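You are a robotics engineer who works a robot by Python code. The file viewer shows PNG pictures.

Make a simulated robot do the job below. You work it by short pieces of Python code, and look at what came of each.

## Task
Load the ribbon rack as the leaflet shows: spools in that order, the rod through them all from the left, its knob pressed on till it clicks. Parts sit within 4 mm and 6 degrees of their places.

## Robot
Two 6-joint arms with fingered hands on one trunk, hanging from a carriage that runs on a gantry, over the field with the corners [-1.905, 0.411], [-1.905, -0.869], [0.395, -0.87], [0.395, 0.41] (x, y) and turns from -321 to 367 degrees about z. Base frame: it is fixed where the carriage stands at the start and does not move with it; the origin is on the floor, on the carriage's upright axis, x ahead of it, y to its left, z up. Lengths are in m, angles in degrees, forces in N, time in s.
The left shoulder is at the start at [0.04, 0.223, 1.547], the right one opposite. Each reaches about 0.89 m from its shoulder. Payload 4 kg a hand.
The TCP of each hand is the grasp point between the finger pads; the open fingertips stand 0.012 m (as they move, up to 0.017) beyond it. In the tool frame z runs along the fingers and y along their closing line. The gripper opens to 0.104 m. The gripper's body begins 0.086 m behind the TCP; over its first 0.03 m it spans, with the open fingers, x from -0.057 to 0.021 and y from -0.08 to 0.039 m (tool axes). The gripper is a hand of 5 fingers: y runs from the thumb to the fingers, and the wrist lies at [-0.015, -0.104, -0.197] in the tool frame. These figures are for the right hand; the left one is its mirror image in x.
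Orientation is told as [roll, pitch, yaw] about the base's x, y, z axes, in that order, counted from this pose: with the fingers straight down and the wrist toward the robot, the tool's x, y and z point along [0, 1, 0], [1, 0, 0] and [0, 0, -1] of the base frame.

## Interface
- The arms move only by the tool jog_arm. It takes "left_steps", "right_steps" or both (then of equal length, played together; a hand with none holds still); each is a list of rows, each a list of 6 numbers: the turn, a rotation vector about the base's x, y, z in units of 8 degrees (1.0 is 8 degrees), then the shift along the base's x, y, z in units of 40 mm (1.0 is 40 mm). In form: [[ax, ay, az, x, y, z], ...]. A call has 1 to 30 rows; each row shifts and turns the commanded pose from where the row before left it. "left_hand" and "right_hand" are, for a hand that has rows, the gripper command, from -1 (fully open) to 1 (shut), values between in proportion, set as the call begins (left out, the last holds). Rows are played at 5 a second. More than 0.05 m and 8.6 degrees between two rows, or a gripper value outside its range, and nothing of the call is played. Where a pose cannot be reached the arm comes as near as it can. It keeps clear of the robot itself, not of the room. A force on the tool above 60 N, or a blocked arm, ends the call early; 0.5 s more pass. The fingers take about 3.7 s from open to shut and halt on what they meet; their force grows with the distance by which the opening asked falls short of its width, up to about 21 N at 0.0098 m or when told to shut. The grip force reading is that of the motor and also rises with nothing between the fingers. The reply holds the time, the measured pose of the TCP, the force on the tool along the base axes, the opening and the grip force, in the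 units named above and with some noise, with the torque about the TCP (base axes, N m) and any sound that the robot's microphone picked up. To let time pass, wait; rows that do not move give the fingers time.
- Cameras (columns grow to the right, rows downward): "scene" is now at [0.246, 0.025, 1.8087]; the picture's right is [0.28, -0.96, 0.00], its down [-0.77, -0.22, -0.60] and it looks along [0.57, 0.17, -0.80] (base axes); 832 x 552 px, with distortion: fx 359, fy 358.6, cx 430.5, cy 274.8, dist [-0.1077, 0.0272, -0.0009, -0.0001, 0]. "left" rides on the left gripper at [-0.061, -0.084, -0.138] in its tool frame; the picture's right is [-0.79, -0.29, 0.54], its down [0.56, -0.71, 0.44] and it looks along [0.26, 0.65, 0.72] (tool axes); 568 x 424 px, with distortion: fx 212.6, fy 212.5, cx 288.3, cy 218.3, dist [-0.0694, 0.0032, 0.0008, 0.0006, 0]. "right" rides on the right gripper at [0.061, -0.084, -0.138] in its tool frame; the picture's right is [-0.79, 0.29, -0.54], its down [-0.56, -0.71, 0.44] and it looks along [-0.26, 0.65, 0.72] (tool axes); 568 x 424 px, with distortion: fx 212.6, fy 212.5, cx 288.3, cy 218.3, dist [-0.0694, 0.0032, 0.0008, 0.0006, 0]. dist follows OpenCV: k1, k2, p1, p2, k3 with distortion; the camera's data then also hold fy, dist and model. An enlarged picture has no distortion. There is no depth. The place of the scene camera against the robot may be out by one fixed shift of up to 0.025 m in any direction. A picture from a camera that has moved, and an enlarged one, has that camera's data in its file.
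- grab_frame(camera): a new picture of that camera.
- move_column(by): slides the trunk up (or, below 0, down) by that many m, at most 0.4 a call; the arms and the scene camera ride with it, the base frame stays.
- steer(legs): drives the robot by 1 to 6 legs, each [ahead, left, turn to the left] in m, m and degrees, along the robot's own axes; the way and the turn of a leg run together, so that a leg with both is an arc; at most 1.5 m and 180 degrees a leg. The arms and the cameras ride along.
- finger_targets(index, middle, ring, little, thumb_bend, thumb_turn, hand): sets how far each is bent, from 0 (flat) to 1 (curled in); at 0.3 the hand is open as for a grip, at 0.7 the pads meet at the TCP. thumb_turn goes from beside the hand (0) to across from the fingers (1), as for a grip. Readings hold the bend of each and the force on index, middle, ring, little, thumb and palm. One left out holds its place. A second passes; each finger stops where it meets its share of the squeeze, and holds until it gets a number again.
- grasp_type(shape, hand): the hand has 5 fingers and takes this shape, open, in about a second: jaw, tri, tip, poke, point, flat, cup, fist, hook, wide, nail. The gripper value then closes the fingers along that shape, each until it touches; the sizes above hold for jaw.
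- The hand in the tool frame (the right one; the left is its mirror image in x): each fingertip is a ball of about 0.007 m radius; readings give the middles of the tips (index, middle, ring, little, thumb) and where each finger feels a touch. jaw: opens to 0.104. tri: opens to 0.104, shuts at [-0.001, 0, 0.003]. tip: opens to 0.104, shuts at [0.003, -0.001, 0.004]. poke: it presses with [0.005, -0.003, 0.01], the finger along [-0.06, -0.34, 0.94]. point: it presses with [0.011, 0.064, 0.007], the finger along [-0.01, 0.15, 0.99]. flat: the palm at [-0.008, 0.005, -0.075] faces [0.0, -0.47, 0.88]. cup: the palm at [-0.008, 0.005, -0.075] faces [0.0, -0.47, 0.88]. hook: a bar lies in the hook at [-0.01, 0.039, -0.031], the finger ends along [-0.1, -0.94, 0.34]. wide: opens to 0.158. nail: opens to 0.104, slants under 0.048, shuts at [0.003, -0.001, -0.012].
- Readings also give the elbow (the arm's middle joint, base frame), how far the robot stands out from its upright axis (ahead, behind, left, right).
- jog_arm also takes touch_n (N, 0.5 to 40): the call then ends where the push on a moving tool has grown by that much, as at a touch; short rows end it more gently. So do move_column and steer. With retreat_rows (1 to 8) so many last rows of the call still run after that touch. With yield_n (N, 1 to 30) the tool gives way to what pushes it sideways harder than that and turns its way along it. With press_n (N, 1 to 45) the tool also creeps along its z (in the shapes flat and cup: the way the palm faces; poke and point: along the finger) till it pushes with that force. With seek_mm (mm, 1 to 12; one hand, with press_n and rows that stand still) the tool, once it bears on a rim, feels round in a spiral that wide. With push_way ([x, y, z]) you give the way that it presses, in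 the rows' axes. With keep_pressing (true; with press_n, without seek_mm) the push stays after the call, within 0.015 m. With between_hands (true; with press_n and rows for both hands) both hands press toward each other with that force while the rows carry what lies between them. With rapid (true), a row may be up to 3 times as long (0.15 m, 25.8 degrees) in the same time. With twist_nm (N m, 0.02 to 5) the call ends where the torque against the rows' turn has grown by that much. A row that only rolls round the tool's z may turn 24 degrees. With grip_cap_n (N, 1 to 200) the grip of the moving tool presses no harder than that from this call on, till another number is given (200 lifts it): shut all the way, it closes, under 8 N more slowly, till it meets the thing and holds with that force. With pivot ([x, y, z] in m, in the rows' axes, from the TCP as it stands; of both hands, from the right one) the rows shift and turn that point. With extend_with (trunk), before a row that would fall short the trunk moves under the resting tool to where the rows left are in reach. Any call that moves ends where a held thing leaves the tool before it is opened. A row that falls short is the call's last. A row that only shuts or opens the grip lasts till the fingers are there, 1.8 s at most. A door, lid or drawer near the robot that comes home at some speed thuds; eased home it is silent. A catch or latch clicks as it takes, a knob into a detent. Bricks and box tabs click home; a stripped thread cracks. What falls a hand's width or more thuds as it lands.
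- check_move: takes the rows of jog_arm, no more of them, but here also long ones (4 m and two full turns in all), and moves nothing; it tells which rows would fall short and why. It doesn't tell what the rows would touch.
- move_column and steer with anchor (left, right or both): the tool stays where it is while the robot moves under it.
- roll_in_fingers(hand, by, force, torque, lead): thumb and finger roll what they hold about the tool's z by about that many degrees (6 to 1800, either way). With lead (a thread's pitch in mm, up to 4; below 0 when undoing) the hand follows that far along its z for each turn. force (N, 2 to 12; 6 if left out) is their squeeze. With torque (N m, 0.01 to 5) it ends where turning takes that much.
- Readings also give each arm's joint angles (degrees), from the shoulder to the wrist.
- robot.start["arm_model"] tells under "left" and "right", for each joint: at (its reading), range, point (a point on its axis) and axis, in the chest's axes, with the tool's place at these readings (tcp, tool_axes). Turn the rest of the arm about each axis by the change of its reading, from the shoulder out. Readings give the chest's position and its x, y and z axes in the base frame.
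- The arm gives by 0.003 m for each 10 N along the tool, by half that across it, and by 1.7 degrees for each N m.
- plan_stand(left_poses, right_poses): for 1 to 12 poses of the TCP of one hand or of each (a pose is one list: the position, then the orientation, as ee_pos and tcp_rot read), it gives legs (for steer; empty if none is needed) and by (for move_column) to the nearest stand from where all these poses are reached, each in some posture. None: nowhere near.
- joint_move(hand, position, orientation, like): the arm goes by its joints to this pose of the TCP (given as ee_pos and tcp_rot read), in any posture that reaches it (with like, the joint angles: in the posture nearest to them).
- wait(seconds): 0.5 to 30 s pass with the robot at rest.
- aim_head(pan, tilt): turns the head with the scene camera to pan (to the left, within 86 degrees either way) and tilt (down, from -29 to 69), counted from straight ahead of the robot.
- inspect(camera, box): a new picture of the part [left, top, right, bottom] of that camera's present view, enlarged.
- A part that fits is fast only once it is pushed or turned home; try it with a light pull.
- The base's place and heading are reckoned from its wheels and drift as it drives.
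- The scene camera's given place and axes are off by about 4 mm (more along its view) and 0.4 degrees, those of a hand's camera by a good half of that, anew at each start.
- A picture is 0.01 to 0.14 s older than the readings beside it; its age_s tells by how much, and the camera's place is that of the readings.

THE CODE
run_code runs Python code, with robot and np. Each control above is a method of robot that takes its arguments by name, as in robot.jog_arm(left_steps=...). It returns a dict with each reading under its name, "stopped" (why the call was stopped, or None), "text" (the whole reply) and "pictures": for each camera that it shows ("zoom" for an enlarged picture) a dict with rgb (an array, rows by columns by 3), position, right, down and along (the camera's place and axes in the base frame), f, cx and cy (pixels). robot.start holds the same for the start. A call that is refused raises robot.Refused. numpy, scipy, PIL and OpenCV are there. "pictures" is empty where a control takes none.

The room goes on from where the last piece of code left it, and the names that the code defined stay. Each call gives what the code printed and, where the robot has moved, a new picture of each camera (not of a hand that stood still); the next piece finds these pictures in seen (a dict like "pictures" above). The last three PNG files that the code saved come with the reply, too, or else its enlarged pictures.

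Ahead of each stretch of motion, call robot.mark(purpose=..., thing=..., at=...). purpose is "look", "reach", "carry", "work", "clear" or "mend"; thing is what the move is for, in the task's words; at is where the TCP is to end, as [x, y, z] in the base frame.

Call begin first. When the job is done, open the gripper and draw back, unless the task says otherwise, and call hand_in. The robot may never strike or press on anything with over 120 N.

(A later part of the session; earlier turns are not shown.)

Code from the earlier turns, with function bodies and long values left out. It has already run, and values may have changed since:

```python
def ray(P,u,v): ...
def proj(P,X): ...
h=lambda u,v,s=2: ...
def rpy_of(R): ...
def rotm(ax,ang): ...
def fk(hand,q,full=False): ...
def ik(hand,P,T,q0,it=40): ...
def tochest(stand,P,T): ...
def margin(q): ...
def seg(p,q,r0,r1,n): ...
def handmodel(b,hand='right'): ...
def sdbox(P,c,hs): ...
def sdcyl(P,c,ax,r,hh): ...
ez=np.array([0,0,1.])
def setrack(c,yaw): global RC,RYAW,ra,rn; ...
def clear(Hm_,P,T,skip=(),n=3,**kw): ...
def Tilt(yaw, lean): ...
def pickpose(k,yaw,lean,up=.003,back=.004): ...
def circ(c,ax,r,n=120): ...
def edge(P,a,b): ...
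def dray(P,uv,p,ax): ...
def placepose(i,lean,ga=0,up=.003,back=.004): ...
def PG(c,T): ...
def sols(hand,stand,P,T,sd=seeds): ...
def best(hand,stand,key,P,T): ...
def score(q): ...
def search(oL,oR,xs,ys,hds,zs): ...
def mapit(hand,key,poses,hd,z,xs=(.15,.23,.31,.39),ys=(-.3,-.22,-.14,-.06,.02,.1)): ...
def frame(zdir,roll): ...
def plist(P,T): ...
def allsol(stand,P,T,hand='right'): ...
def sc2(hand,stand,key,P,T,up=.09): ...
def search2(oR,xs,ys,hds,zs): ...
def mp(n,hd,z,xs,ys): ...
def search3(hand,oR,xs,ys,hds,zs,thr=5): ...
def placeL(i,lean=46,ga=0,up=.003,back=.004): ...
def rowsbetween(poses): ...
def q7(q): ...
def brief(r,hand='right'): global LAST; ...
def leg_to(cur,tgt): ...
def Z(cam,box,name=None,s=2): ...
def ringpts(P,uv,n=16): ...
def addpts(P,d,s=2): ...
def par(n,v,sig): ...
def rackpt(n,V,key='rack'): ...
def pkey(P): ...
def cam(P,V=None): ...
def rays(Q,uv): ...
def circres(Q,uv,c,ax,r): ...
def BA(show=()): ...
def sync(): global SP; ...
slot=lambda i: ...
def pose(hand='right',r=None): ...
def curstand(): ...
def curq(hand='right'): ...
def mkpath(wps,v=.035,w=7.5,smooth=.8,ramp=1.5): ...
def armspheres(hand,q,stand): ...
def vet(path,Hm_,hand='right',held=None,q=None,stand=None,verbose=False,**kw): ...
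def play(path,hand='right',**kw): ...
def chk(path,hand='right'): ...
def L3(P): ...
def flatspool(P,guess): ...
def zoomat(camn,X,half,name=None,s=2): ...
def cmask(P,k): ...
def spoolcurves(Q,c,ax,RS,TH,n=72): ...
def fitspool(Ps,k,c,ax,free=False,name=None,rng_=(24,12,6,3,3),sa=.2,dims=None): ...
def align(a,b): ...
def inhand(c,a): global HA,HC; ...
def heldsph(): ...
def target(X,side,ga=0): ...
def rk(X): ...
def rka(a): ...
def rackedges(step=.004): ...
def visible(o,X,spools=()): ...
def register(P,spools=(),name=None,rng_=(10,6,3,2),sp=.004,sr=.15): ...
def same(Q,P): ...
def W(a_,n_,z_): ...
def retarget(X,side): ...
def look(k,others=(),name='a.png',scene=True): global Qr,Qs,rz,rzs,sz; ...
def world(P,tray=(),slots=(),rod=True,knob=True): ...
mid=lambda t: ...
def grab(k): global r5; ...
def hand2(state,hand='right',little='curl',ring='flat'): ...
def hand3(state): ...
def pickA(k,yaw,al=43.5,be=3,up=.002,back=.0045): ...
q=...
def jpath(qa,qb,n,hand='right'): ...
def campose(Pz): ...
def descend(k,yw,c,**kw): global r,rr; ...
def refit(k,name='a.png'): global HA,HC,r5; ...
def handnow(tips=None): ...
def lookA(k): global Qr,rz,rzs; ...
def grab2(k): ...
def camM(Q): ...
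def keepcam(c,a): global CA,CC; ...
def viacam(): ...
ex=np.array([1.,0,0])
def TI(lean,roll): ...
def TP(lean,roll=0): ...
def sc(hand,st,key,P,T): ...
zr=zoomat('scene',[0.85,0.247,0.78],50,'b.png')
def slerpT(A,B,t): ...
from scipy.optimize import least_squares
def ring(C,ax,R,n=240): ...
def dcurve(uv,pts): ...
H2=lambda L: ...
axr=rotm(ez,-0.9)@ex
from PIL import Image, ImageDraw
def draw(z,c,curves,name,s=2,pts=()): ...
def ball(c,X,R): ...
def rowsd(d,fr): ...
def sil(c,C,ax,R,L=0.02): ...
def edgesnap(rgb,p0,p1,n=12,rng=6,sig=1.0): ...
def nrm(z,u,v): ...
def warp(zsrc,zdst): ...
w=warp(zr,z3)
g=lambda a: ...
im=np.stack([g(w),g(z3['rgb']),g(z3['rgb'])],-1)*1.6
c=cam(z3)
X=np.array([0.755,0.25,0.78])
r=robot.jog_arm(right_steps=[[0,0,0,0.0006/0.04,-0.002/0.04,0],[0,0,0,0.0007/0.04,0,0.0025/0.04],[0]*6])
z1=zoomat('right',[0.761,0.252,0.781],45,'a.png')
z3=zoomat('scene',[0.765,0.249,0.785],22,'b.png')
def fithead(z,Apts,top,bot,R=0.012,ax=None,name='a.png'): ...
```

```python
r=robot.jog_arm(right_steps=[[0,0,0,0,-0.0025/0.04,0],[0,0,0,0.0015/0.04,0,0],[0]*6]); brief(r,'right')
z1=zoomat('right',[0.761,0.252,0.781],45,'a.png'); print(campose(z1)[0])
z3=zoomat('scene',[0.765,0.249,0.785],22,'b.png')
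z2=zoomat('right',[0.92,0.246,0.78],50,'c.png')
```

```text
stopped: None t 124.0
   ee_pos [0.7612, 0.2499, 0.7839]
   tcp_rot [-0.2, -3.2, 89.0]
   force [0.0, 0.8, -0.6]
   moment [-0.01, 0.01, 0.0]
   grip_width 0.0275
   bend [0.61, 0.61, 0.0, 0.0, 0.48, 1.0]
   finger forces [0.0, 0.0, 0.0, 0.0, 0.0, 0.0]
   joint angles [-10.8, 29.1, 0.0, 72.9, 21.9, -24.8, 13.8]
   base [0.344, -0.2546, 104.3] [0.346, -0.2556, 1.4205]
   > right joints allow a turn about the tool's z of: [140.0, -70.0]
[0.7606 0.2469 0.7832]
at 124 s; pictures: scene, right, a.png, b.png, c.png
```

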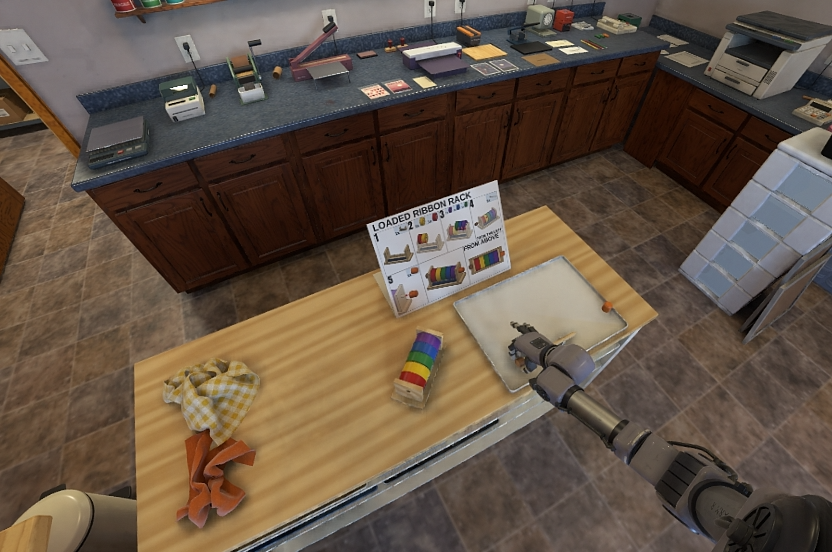

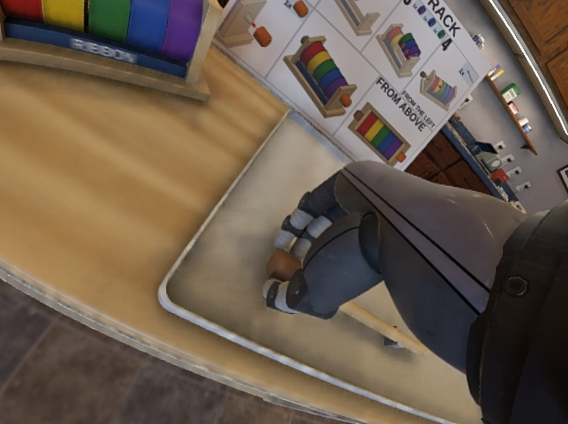

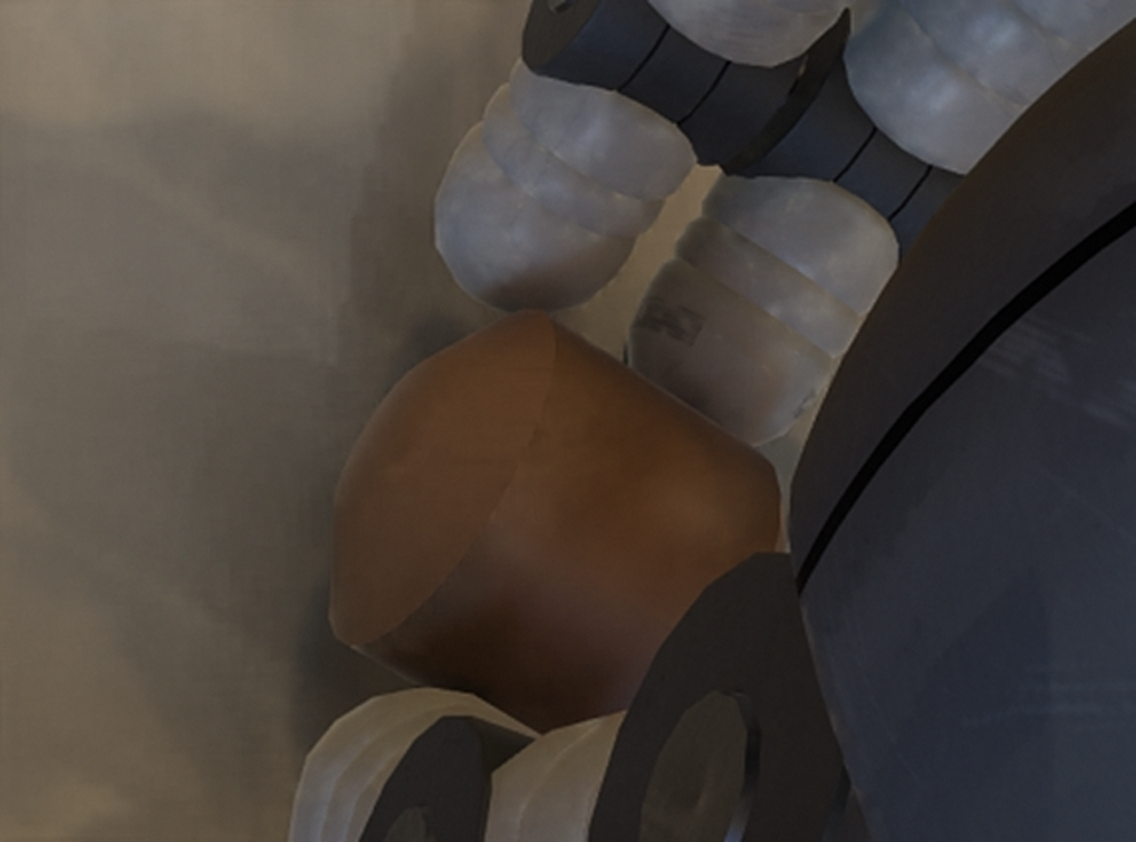

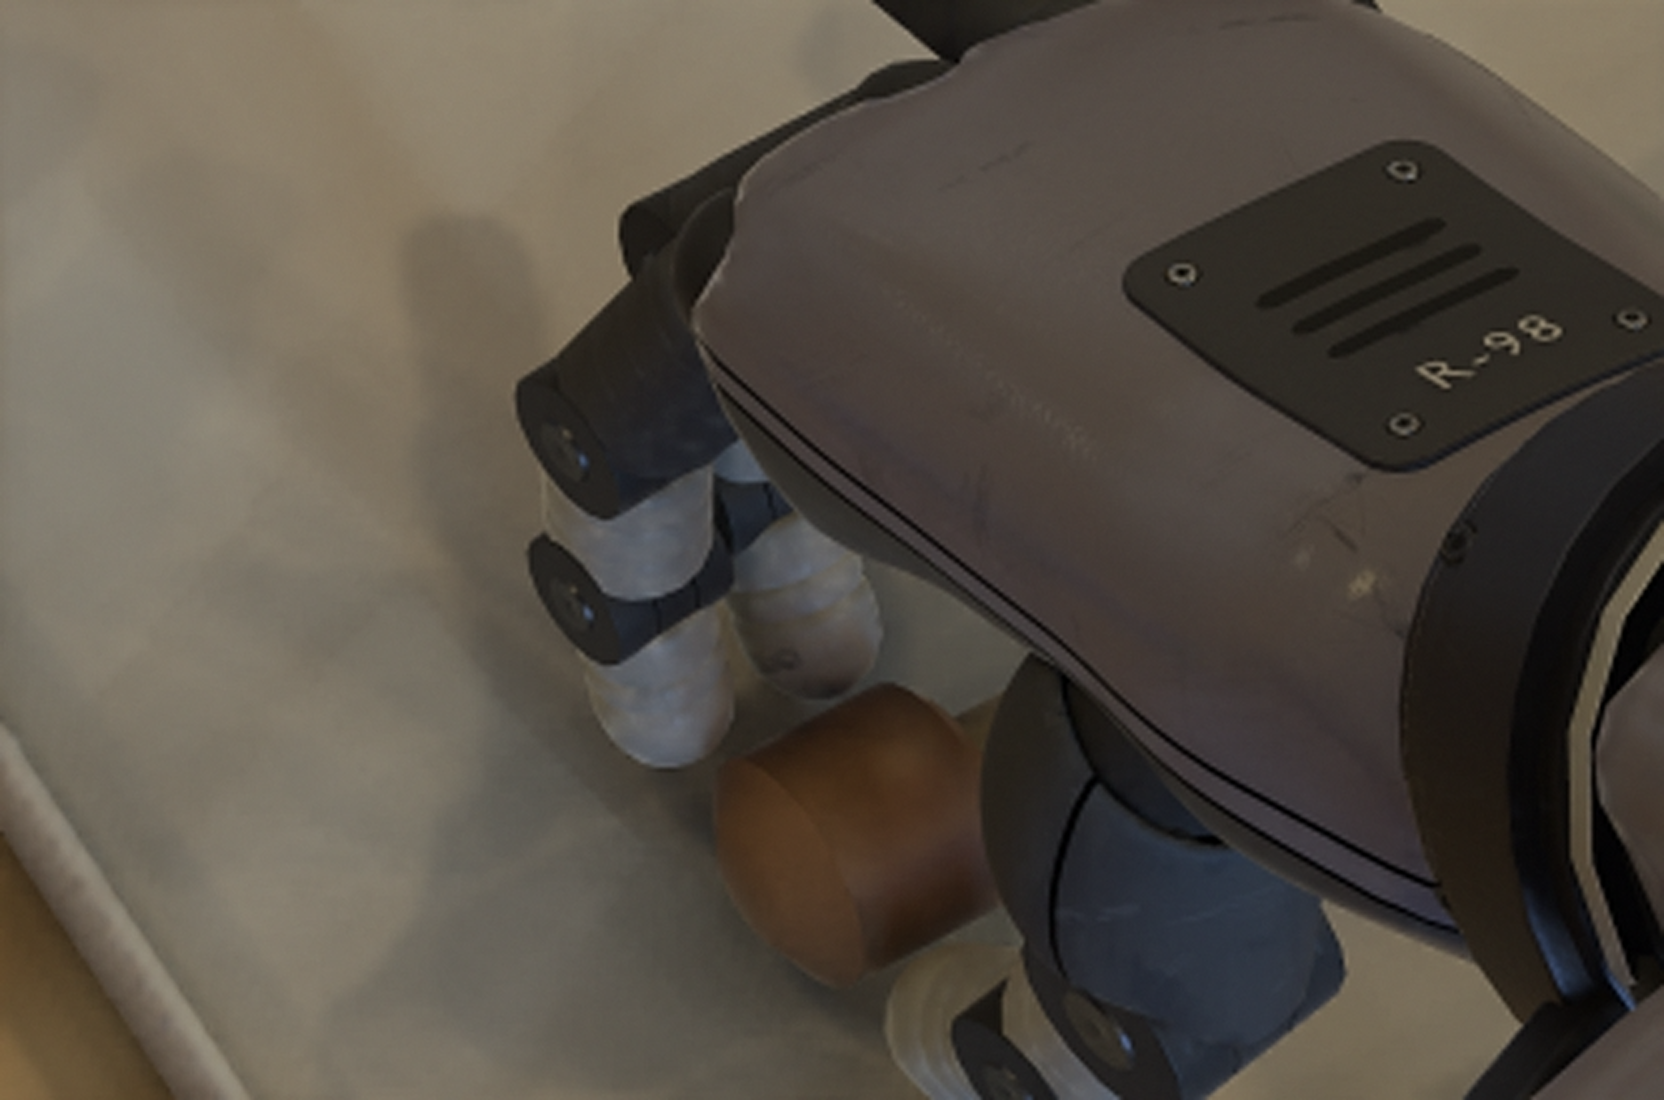

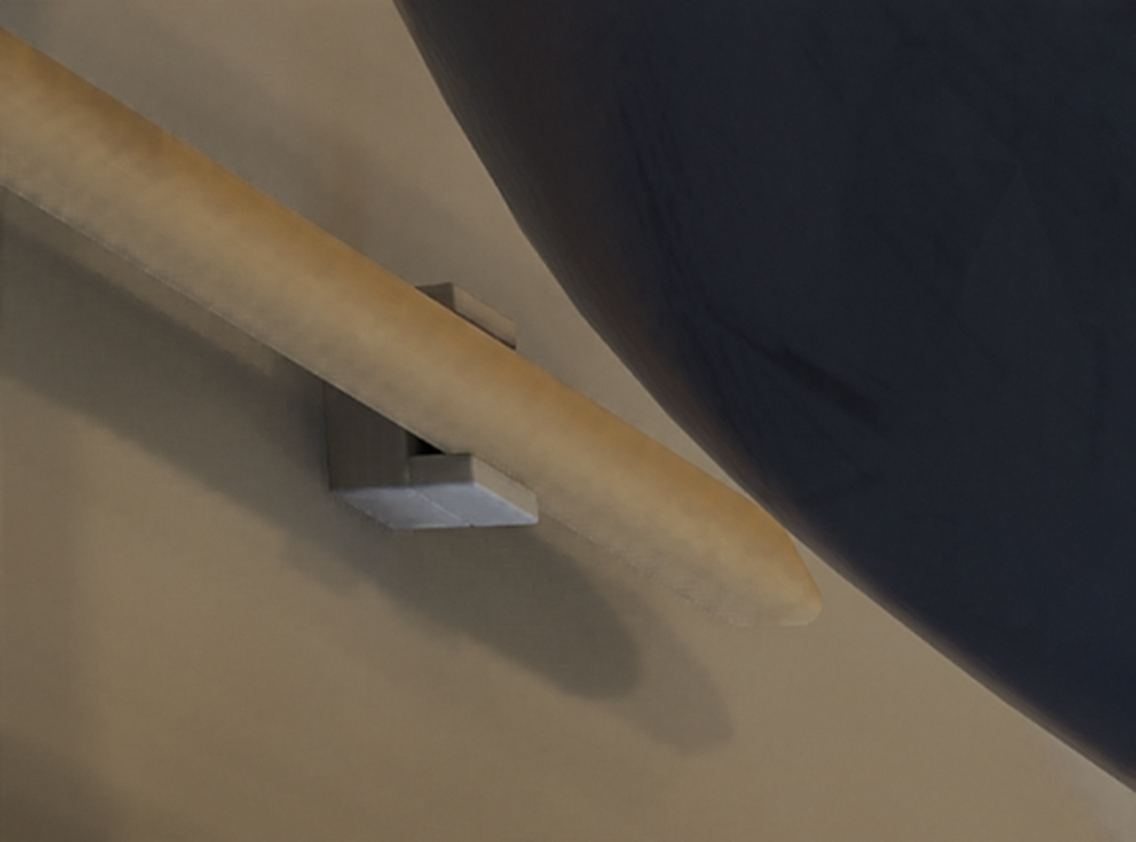

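```python
ht=fithead(z1,[(554,345),(550,390),(535,440),(505,497),(470,550),(425,600),(385,635)],[(570,330),(760,450)],[(362,653),(405,680)])
# cross-check with the scene camera, fingertips as common reference
Pc,Tc=campose(z1); cs=cam(z3)
tp=Pc+np.array(LAST['right_fingertips'])@Tc.T
off=np.mean([np.array(h(661,695,2))-proj(cs,tp[0])[0],np.array(h(809,627,2))-proj(cs,tp[1])[0]],0); print(off)
cs2=dict(cs); cs2['cx']+=off[0]; cs2['cy']+=off[1]
C=Pc+Tc@ht
draw(z3,cs2,[ball(cs,t,0.007) for t in tp[[0,1,4]]]+[ring(C-axr*0.00915,axr,0.012),ring(C+axr*0.00915,axr,0.012)],'b.png')
```

```text
[0.7547 0.2459 0.7782] [0.7 0.2 0.3 0.1 0.1 0.2 0.2 0.3 0.2 0.3 0.2 1.  1.  1.2 1.3 1.3 0.7 0.  0.4 2.7 2.6 2.6 2.5 0.1 0.2 0.3 0.3 0.3 0.2 0.2 0.3] tool [-3.2 -1.4  4.9]
[-6.8582  7.6572]
at 124 s; pictures: a.png, b.png
```

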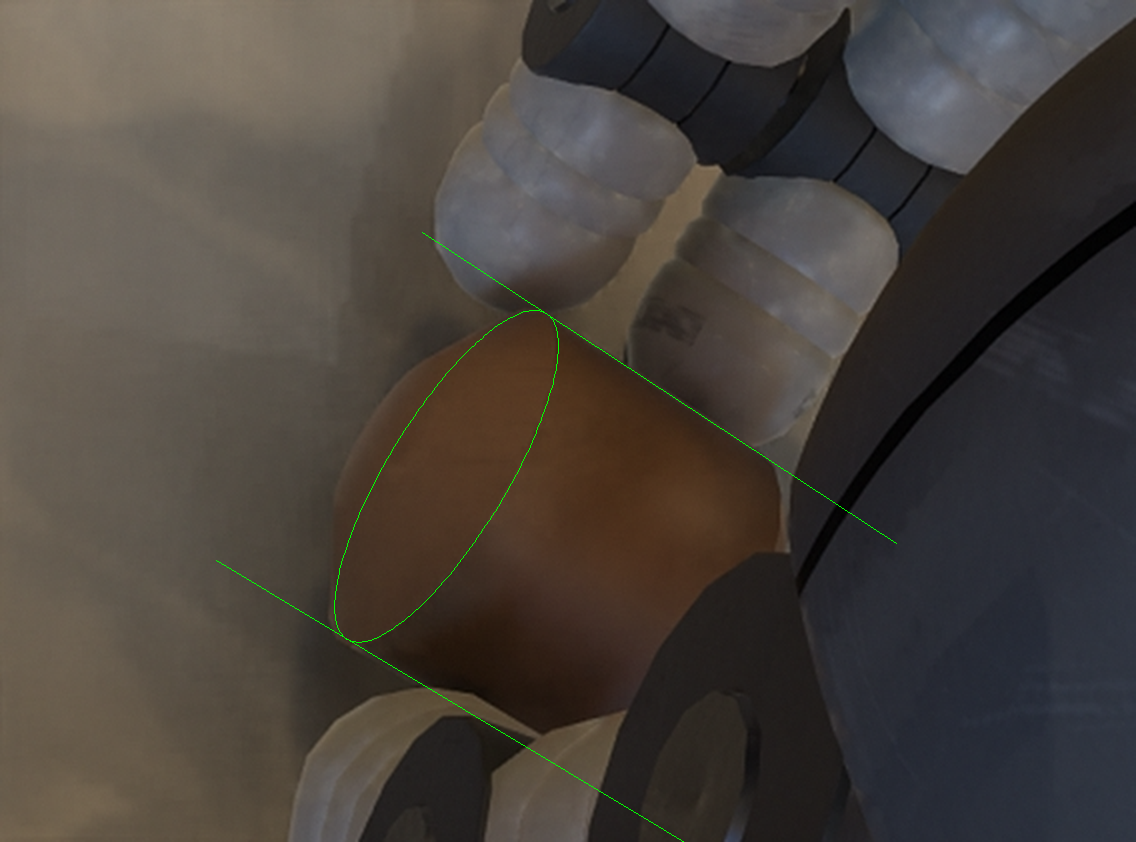

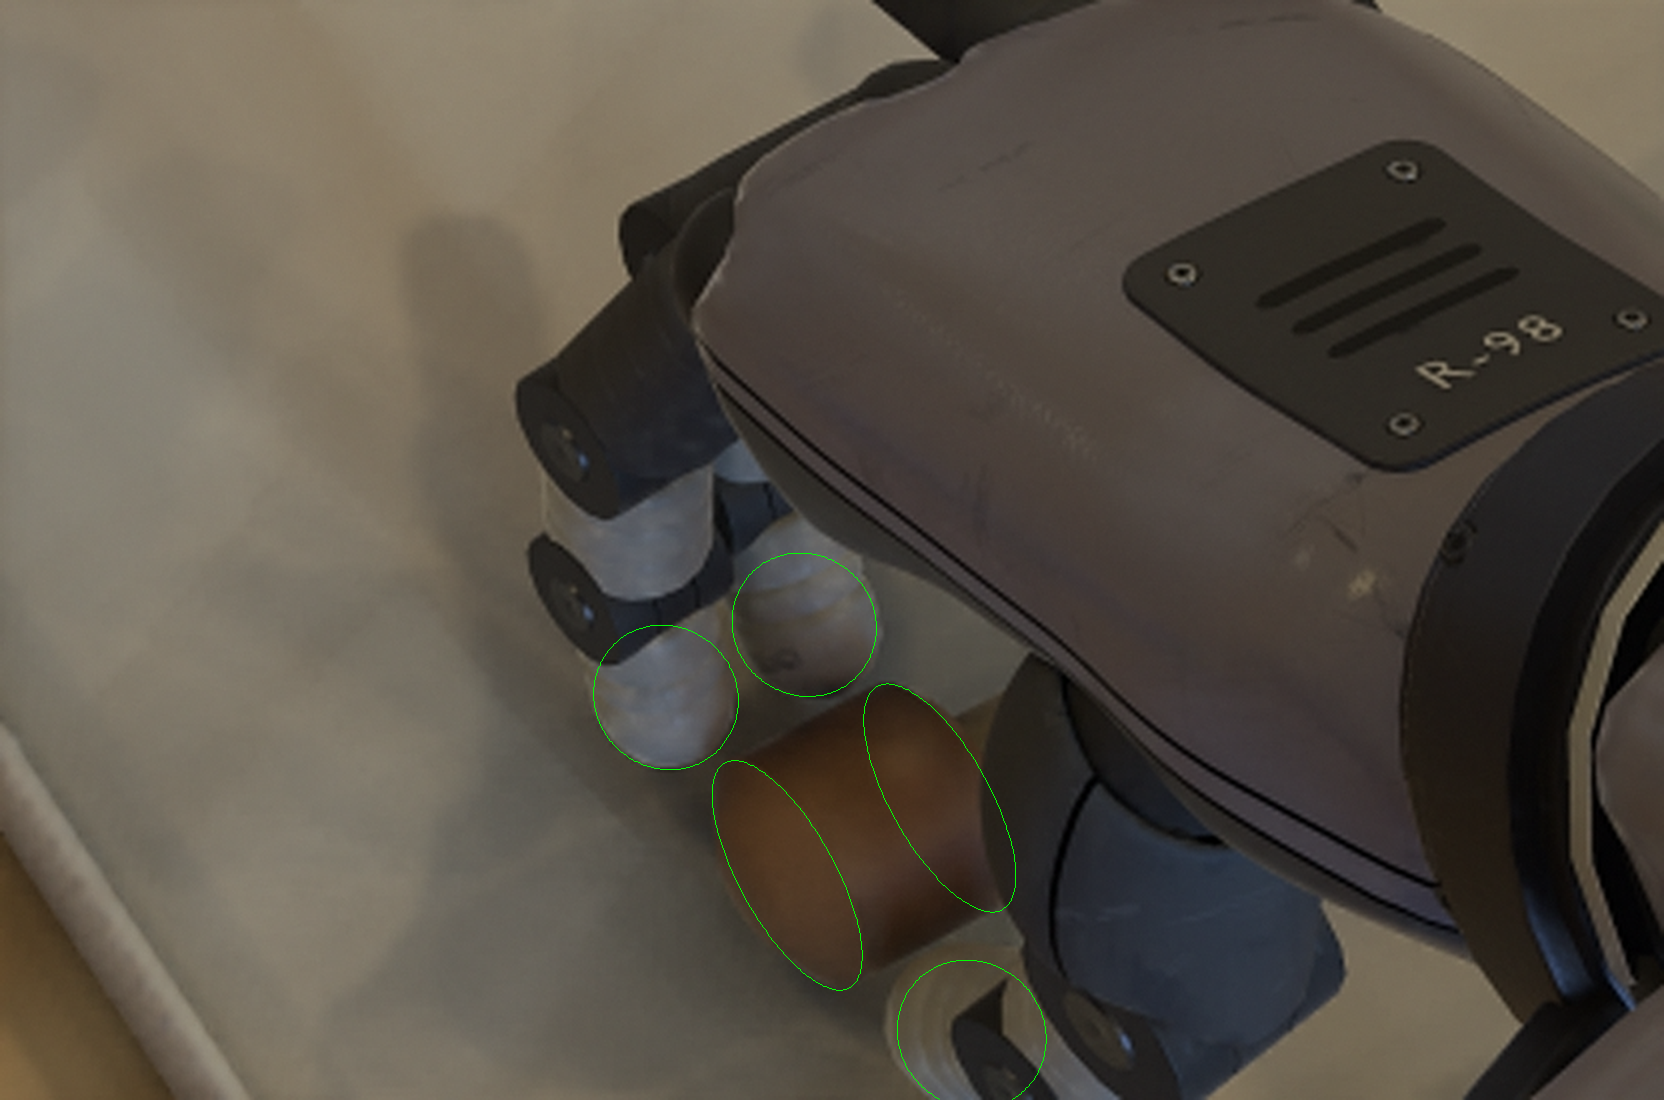

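```python
r=robot.finger_targets(hand='right',index=.662,middle=.660,thumb_bend=.65); brief(r,'right'); print(r['right_fingertips'],r['right_gripper_force'])
z1=zoomat('right',[0.761,0.248,0.781],45,'a.png')
z2=zoomat('right',[0.92,0.246,0.78],50,'c.png')
```

```text
stopped: None t 125.2
   ee_pos [0.7606, 0.2497, 0.7829]
   tcp_rot [-0.2, -3.2, 89.0]
   force [0.0, -0.4, 0.9]
   moment [0.01, 0.01, 0.02]
   grip_width 0.0192
   bend [0.66, 0.66, 0.0, 0.0, 0.4, 1.0]
   finger forces [5.9, 6.9, 0.1, 0.0, 11.8, 0.1]
   joint angles [-10.8, 29.1, 0.0, 72.9, 21.9, -24.8, 13.8]
   base [0.344, -0.2545, 104.3] [0.3459, -0.2553, 1.4205]
   > left_mean force: [0.08, 0.09, -0.11]
   > right_mean force: [-0.19, -0.01, 0.32]
   > right_touch: [[0.0059, 0.0072, 0.0047], [-0.0104, 0.0085, 0.004], -, -, [-0.0021, -0.015, 0.0044]]
[[0.0075, 0.0121, 0.0036], [-0.0103, 0.0128, 0.0042], [-0.0346, 0.098, -0.0244], [-0.0591, 0.075, -0.0359], [-0.0017, -0.021, 0.0057]] 11.8
at 125 s; pictures: scene, right, a.png, c.png
```

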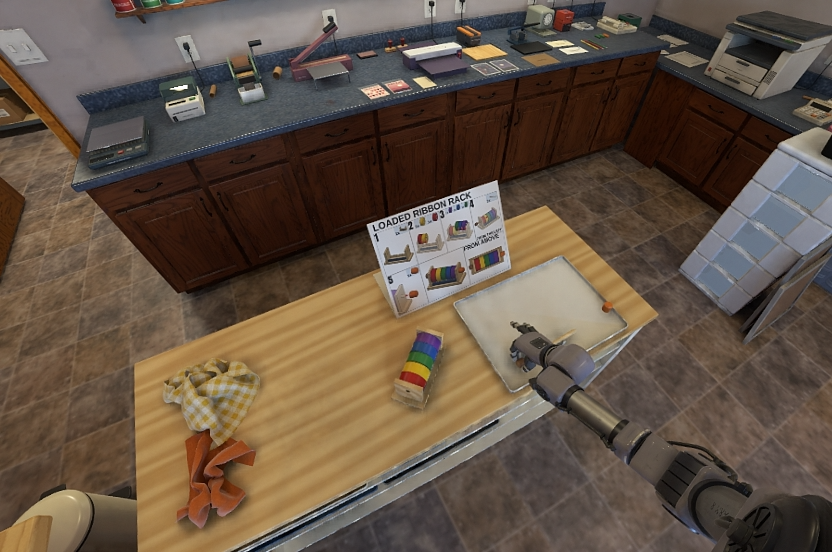

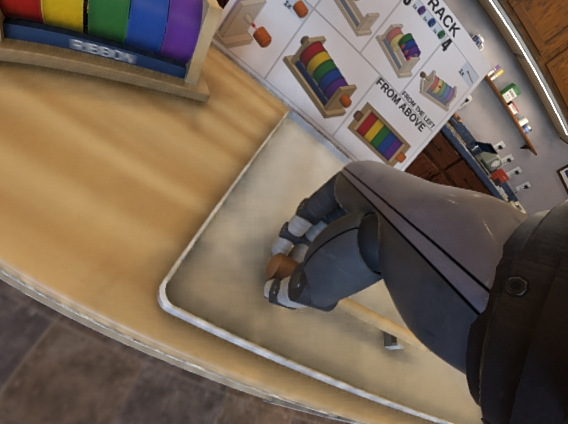

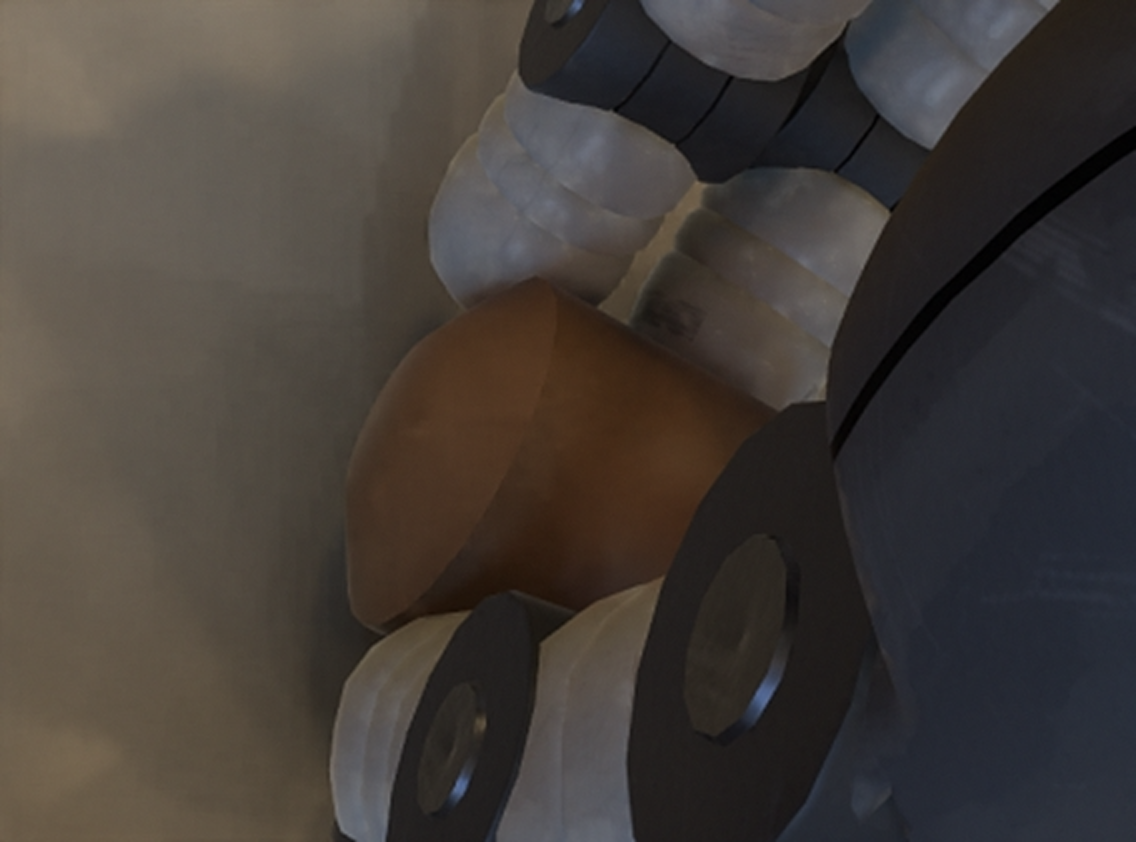

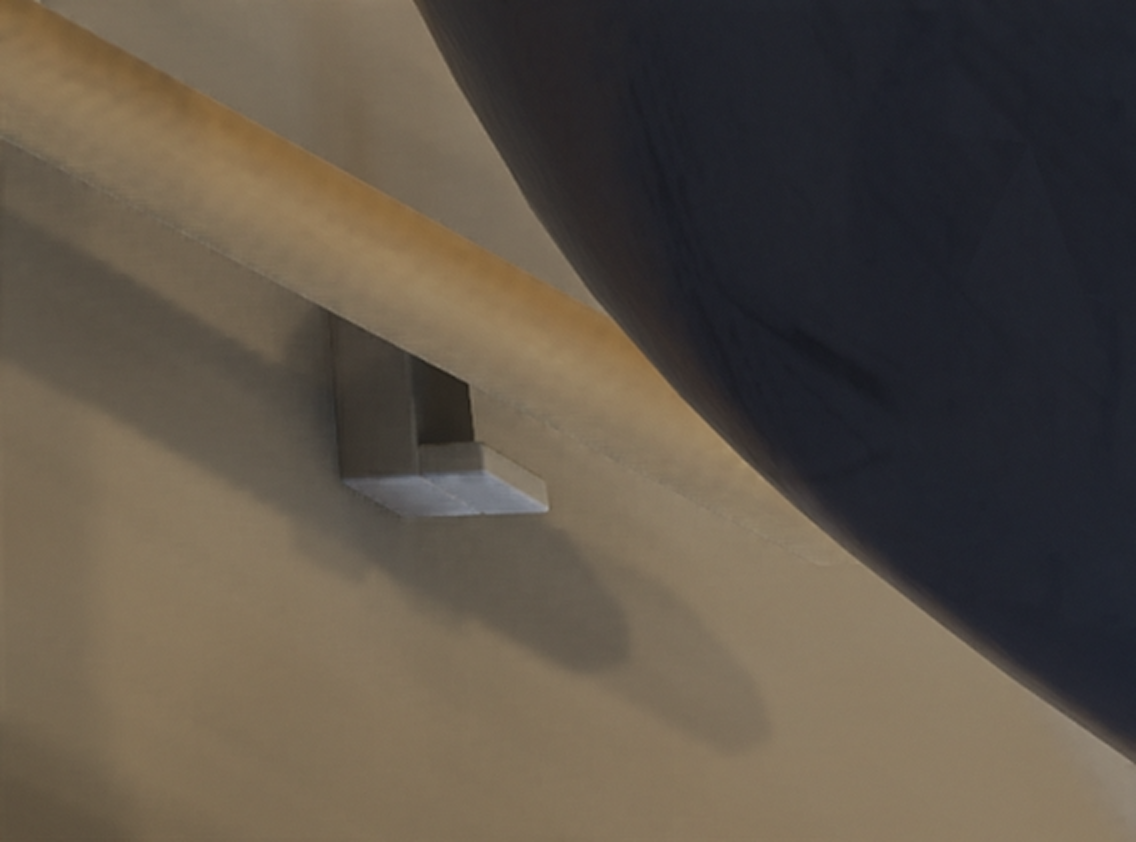

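```python
zA=z2
robot.mark(purpose='carry',thing='rod',at=W(-300,0,2).tolist())
P0,T0=pose('right')
path=mkpath([(P0,T0),(P0+ez*0.035,rotm(ex,5)@T0)],v=0.012)
print(len(path)); r=play(path,'right'); print(LAST['right_fingertips'])
zB=Z('right',[345,290,445,390],'a.png')
zs=zoomat('scene',[0.86,0.249,0.82],55,'b.png')
```

```text
6
stopped: None t 126.6
   ee_pos [0.7616, 0.2514, 0.8178]
   tcp_rot [0.0, -8.0, 88.9]
   force [-0.7, -0.9, -0.5]
   moment [0.0, 0.01, 0.05]
   grip_width 0.0192
   bend [0.67, 0.66, 0.0, 0.0, 0.4, 1.0]
   finger forces [5.8, 6.3, 0.1, 0.0, 12.3, 0.0]
   joint angles [-16.3, 31.7, 0.0, 80.2, 14.7, -22.0, 24.6]
   base [0.344, -0.2546, 104.3] [0.346, -0.2556, 1.4205]
   > right_touch: [[0.0057, 0.0063, 0.0033], [-0.0097, 0.0083, 0.003], -, -, [-0.0017, -0.0173, 0.0056]]
   > right joints allow a turn about the tool's z of: [180.0, 0.0]
[[0.0054, 0.0116, 0.0039], [-0.0111, 0.0123, 0.0035], [-0.0346, 0.098, -0.0244], [-0.0591, 0.075, -0.0359], [-0.0021, -0.0222, 0.0054]]
at 127 s; pictures: scene, right, a.png, b.png
```

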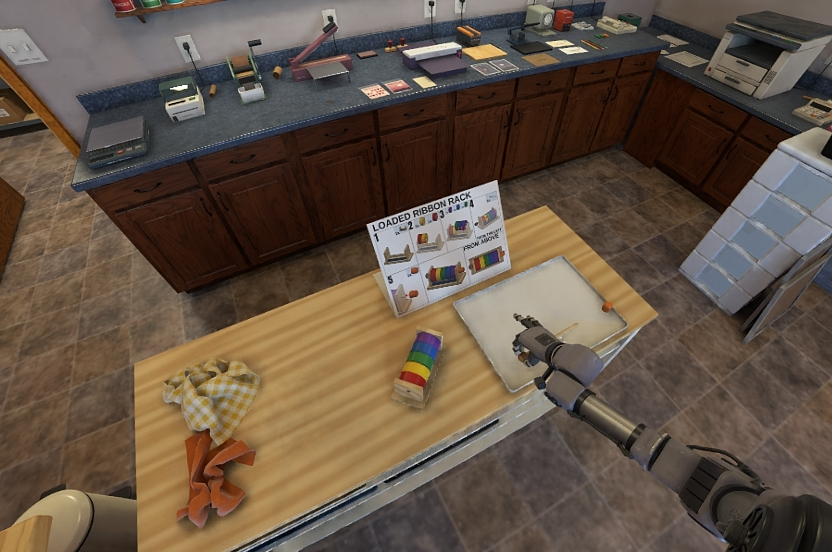

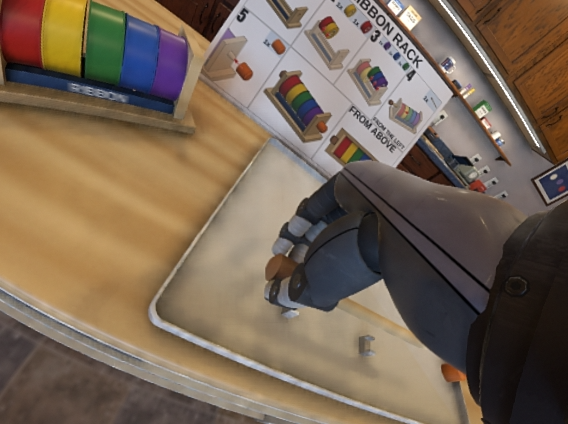

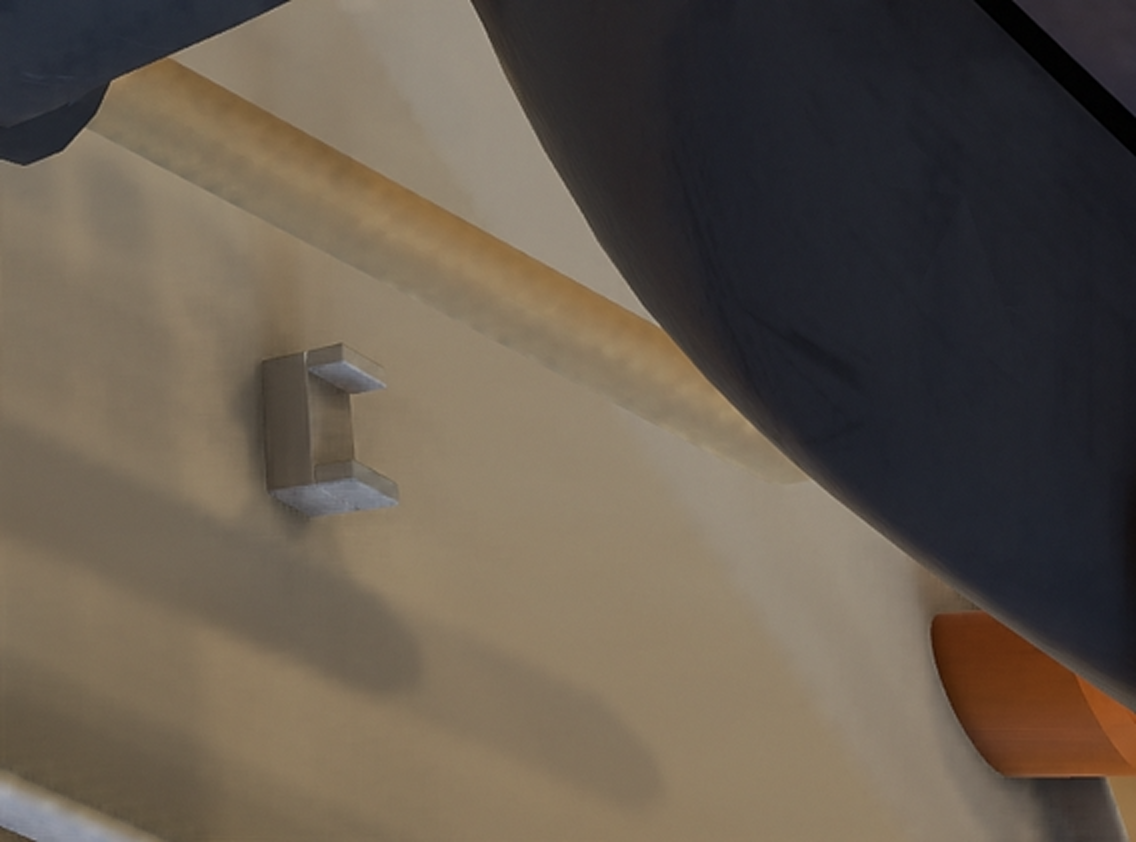

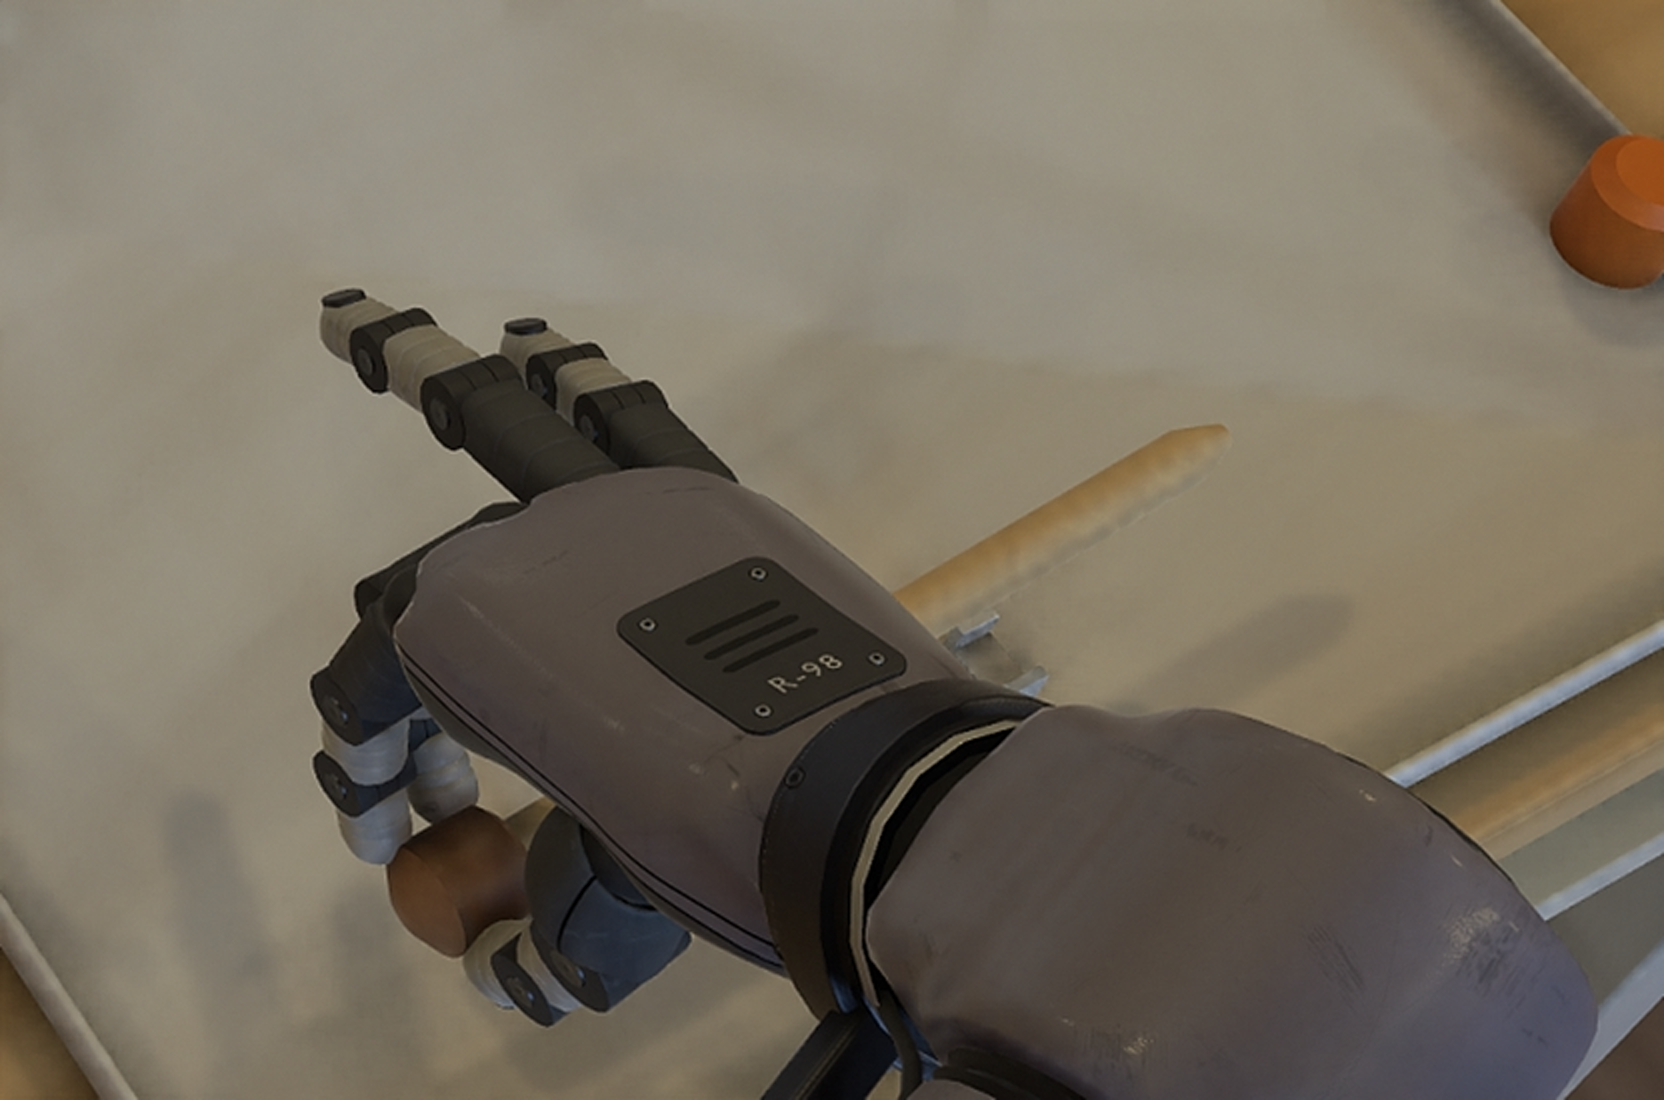

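```python
def toolcam(z):
    c=dict(cam(z)); Pc,Tc=campose(z)
    c['position']=(np.array(c['position'])-Pc)@Tc
    for k in ('right','down','along'): c[k]=np.array(c[k])@Tc
    return c
def shaftplane(z,p0,p1,sgn=1):
    c=toolcam(z); E=edgesnap(z['rgb'],h(*p0,2),h(*p1,2),n=20,rng=4)
    D=np.array([ray(c,*e)[1] if isinstance(ray(c,*e),tuple) else ray(c,*e) for e in E])
    n=np.linalg.svd(D)[2][-1]; n*=np.sign(n[1])
    return n, n@c['position']-sgn*0.006
for z,a,b in ((zA,(70,18),(580,298)),(zB,(190,68),(640,314))):
    n,d0=shaftplane(z,a,b); print(n,[round((d0-n@np.array([x,-0.004,0.0045]))*1000,2) for x in (0,-0.07,-0.14,-0.2)])
Pc,Tc=campose(zB); cs=cam(zs)
hc=np.array([-0.0025,-0.004,0.0045])
off=np.array(h(457,883,2))-proj(cs,Pc+Tc@hc)[0]; print(off)
def f(x):
    u=np.array([-1,x[0],x[1]]);u/=np.linalg.norm(u); tip=hc+u*x[2]
    return np.r_[(proj(cs,Pc+Tc@tip)[0]+off-np.array(h(1224,438,2)))/2.5,(n@(hc+u*0.14)-d0)*1000]
s=least_squares(f,[0,0,0.2]); print(np.degrees(s.x[:2]),s.x[2],s.fun)
```

```text
[ 0.0621  0.9045 -0.422 ] [np.float64(-14.41), np.float64(-10.06), np.float64(-5.71), np.float64(-1.98)]
[ 0.0613  0.8691 -0.4908] [np.float64(-1.83), np.float64(2.46), np.float64(6.75), np.float64(10.43)]
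[0.6446 8.5778]
[3.2693 0.0335] 0.2042576439381675 [ 0. -0.  0.]
at 127 s; pictures: none, as the robot has not moved
```

```python
uR=np.array([-1,0.057,0.0]); uR/=np.linalg.norm(uR); LR=0.2035
def rodpose(tipW,dirW,roll):
    T=TI(0,roll); T=align(T@uR,dirW)@T
    return tipW-T@(hc+uR*LR),T
dIn=rotm(rn,1.2)@ra; print(dIn)
Pi,Ti=rodpose(W(-84.3-14,0,-1),dIn,35); print(Pi,rpy_of(Ti),rk(Pi))
P0,T0=pose('right')
def TT(yaw,roll): return rotm(ez,yaw)@rotm(ex,roll)@Tilt(90,0)
wps=[(P0,T0),(np.array([0.66,0.19,0.845]),TT(3,22)),(np.array([0.47,0.155,0.85]),TT(14,33)),(np.array([0.33,0.15,0.84]),TT(30,35)),(Pi,Ti)]
path=mkpath(wps,v=0.028,w=5)
print(len(path)); vet(path,handnow(),'right',rod=False); chk(path,'right')
rodpts=np.array([hc+uR*t for t in np.linspace(0,LR,30)])
for i,(P,T) in enumerate(path):
    wd=world(P+rodpts@T.T,rod=False); k=min(wd,key=lambda k:np.min(wd[k])); print(i,k,round((np.min(wd[k])-0.006)*1000),end=' | ')
# the threading itself
ins=[(Pi+dIn*t,Ti) for t in np.linspace(0,0.195,8)]
print(); print(robot.check_move(right_steps=rowsbetween([path[0]]+path[2::2]+[path[-1]]+ins[1:]))['text'][:400])
```

```text
[ 0.724   0.6895 -0.0209]
[0.2897 0.1476 0.8315] [  3.7377 -34.8151 128.7887] [-303.9    0.8    9.4]
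22
rows 21 hand [(36.1, 'rimN', 't2', 3), (36.5, 'trayfloor', 't2', 0), (36.8, 'rimR', 't2', 2)] arm (172.5, 'rimR', 'arm', 0)
 q end [-17. -13.  72. -71.  26.  49.] min margin 0 max q6 26 max dq 94 ik err 130.3
right hand would fall short: row 14, 15, 16, 17, 18, 19, 20, 21 (row 14: joint 4, 6 at its end (1 is at the shoulder); short by 0.025 m and 4.0 degrees; the last pose is in reach with the trunk moved by 0.05 m; with extend_with the robot looks for a place from which the rows are in reach)
0 trayfloor 42 | 1 trayfloor 44 | 2 trayfloor 50 | 3 rimN 46 | 4 rimN 50 | 5 rimN 56 | 6 rimN 59 | 7 rimN 60 | 8 rimN 61 | 9 rimN 63 | 10 rimN 64 | 11 rimN 66 | 12 rimN 68 | 13 rimN 77 | 14 table 75 | 15 table 74 | 16 upL 59 | 17 upL 39 | 18 upL 17 | 19 upL -7 | 20 upL 4 | 21 upL 8 | 
right hand would fall short: row 7, 8, 9, 10, 11, 12, 13, 14, 15, 16, 17, 18 (row 7: joint 6 at its end (1 is at the shoulder); short by 0.038 m and 4.0 degrees; another posture of the arm reaches the last pose; with extend_with the robot looks for a place from which the rows are in reach)
right fingertips at the last pose, as now bent (base frame): [[0.418, 0.285, 0.831], [0.429, 0.296, 0.83], [0
at 127 s; pictures: scene
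```

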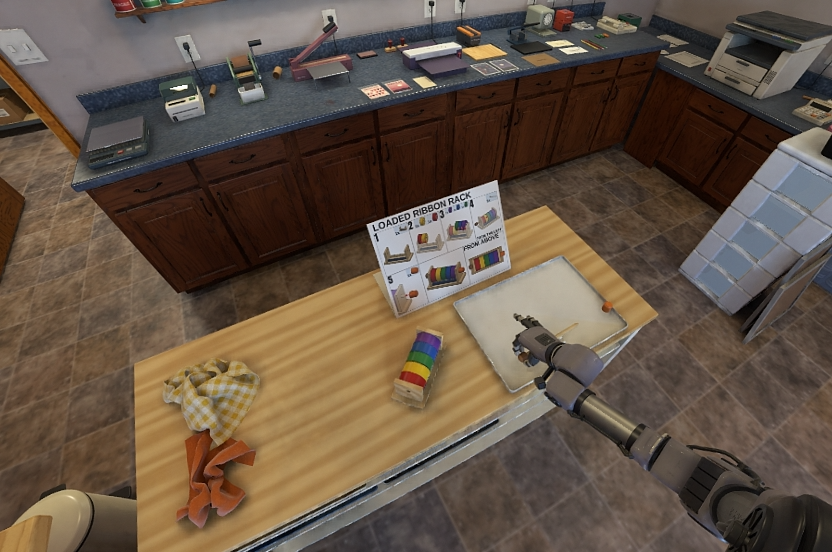

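```python
st=curstand()
def fkw(hand,q,st):
    o=fk(hand,q); p,t=o[0],o[1]; R=rotm(ez,st[2]); return np.array([st[0],st[1],st[3]])+R@p,R@t
q0=curq('right'); print(q0,fkw('right',q0,st)[0])
for ro in (30,35,40,45):
    Pi,Ti=rodpose(W(-84.3-12,0,-1),dIn,ro); print(ro,np.round(best('right',st,('right',-0.3),Pi,Ti)),np.round(best('right',st,('right',-0.1),Pi+dIn*0.19,Ti)))
Pi,Ti=rodpose(W(-84.3-12,0,-1),dIn,35)
q1=best('right',st,('right',-0.3),Pi,Ti)
for t in np.linspace(0,1,9):
    P,T=fkw('right',q0+(q1-q0)*t,st); d=T@uR
    print(np.round(P,3),np.round(rpy_of(T)),'yaw',round(np.degrees(np.arctan2(d[1],d[0]))),'pitch',round(np.degrees(np.arcsin(d[2]))),rk(P+T@(hc+uR*LR)))
q=q0
for P,T in path:
    q,e=ik('right',*tochest(st,P,T),q); print(np.round(q),end=' ')
```

```text
[-16.3  31.7  80.2  14.7 -22.   24.6] [0.7609 0.2501 0.8173]
30 [-19. -17.  97.  48. -30. -71.] [ -4.   9.  84.  69. -30. -65.]
35 [-19. -14.  95.  64. -28. -82.] [ -4.  11.  82.  86. -29. -79.]
40 [-19. -10.  93.  83. -27. -97.] [ -3.  13.  77. 106. -30. -96.]
Traceback (most recent call last):
  File "code112", line 6, in <module>
    Pi,Ti=rodpose(W(-84.3-12,0,-1),dIn,ro); print(ro,np.round(best('right',st,('right',-0.3),Pi,Ti)),np.round(best('right',st,('right',-0.1),Pi+dIn*0.19,Ti)))
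                                                                                                     ~~~~~~~~^^^^^^^^^^^^^^^^^^^^^^^^^^^^^^^^^^^^^^^^^^^^^^^^
TypeError: loop of ufunc does not support argument 0 of type NoneType which has no callable rint method
at 127 s; pictures: none, as the robot has not moved
```

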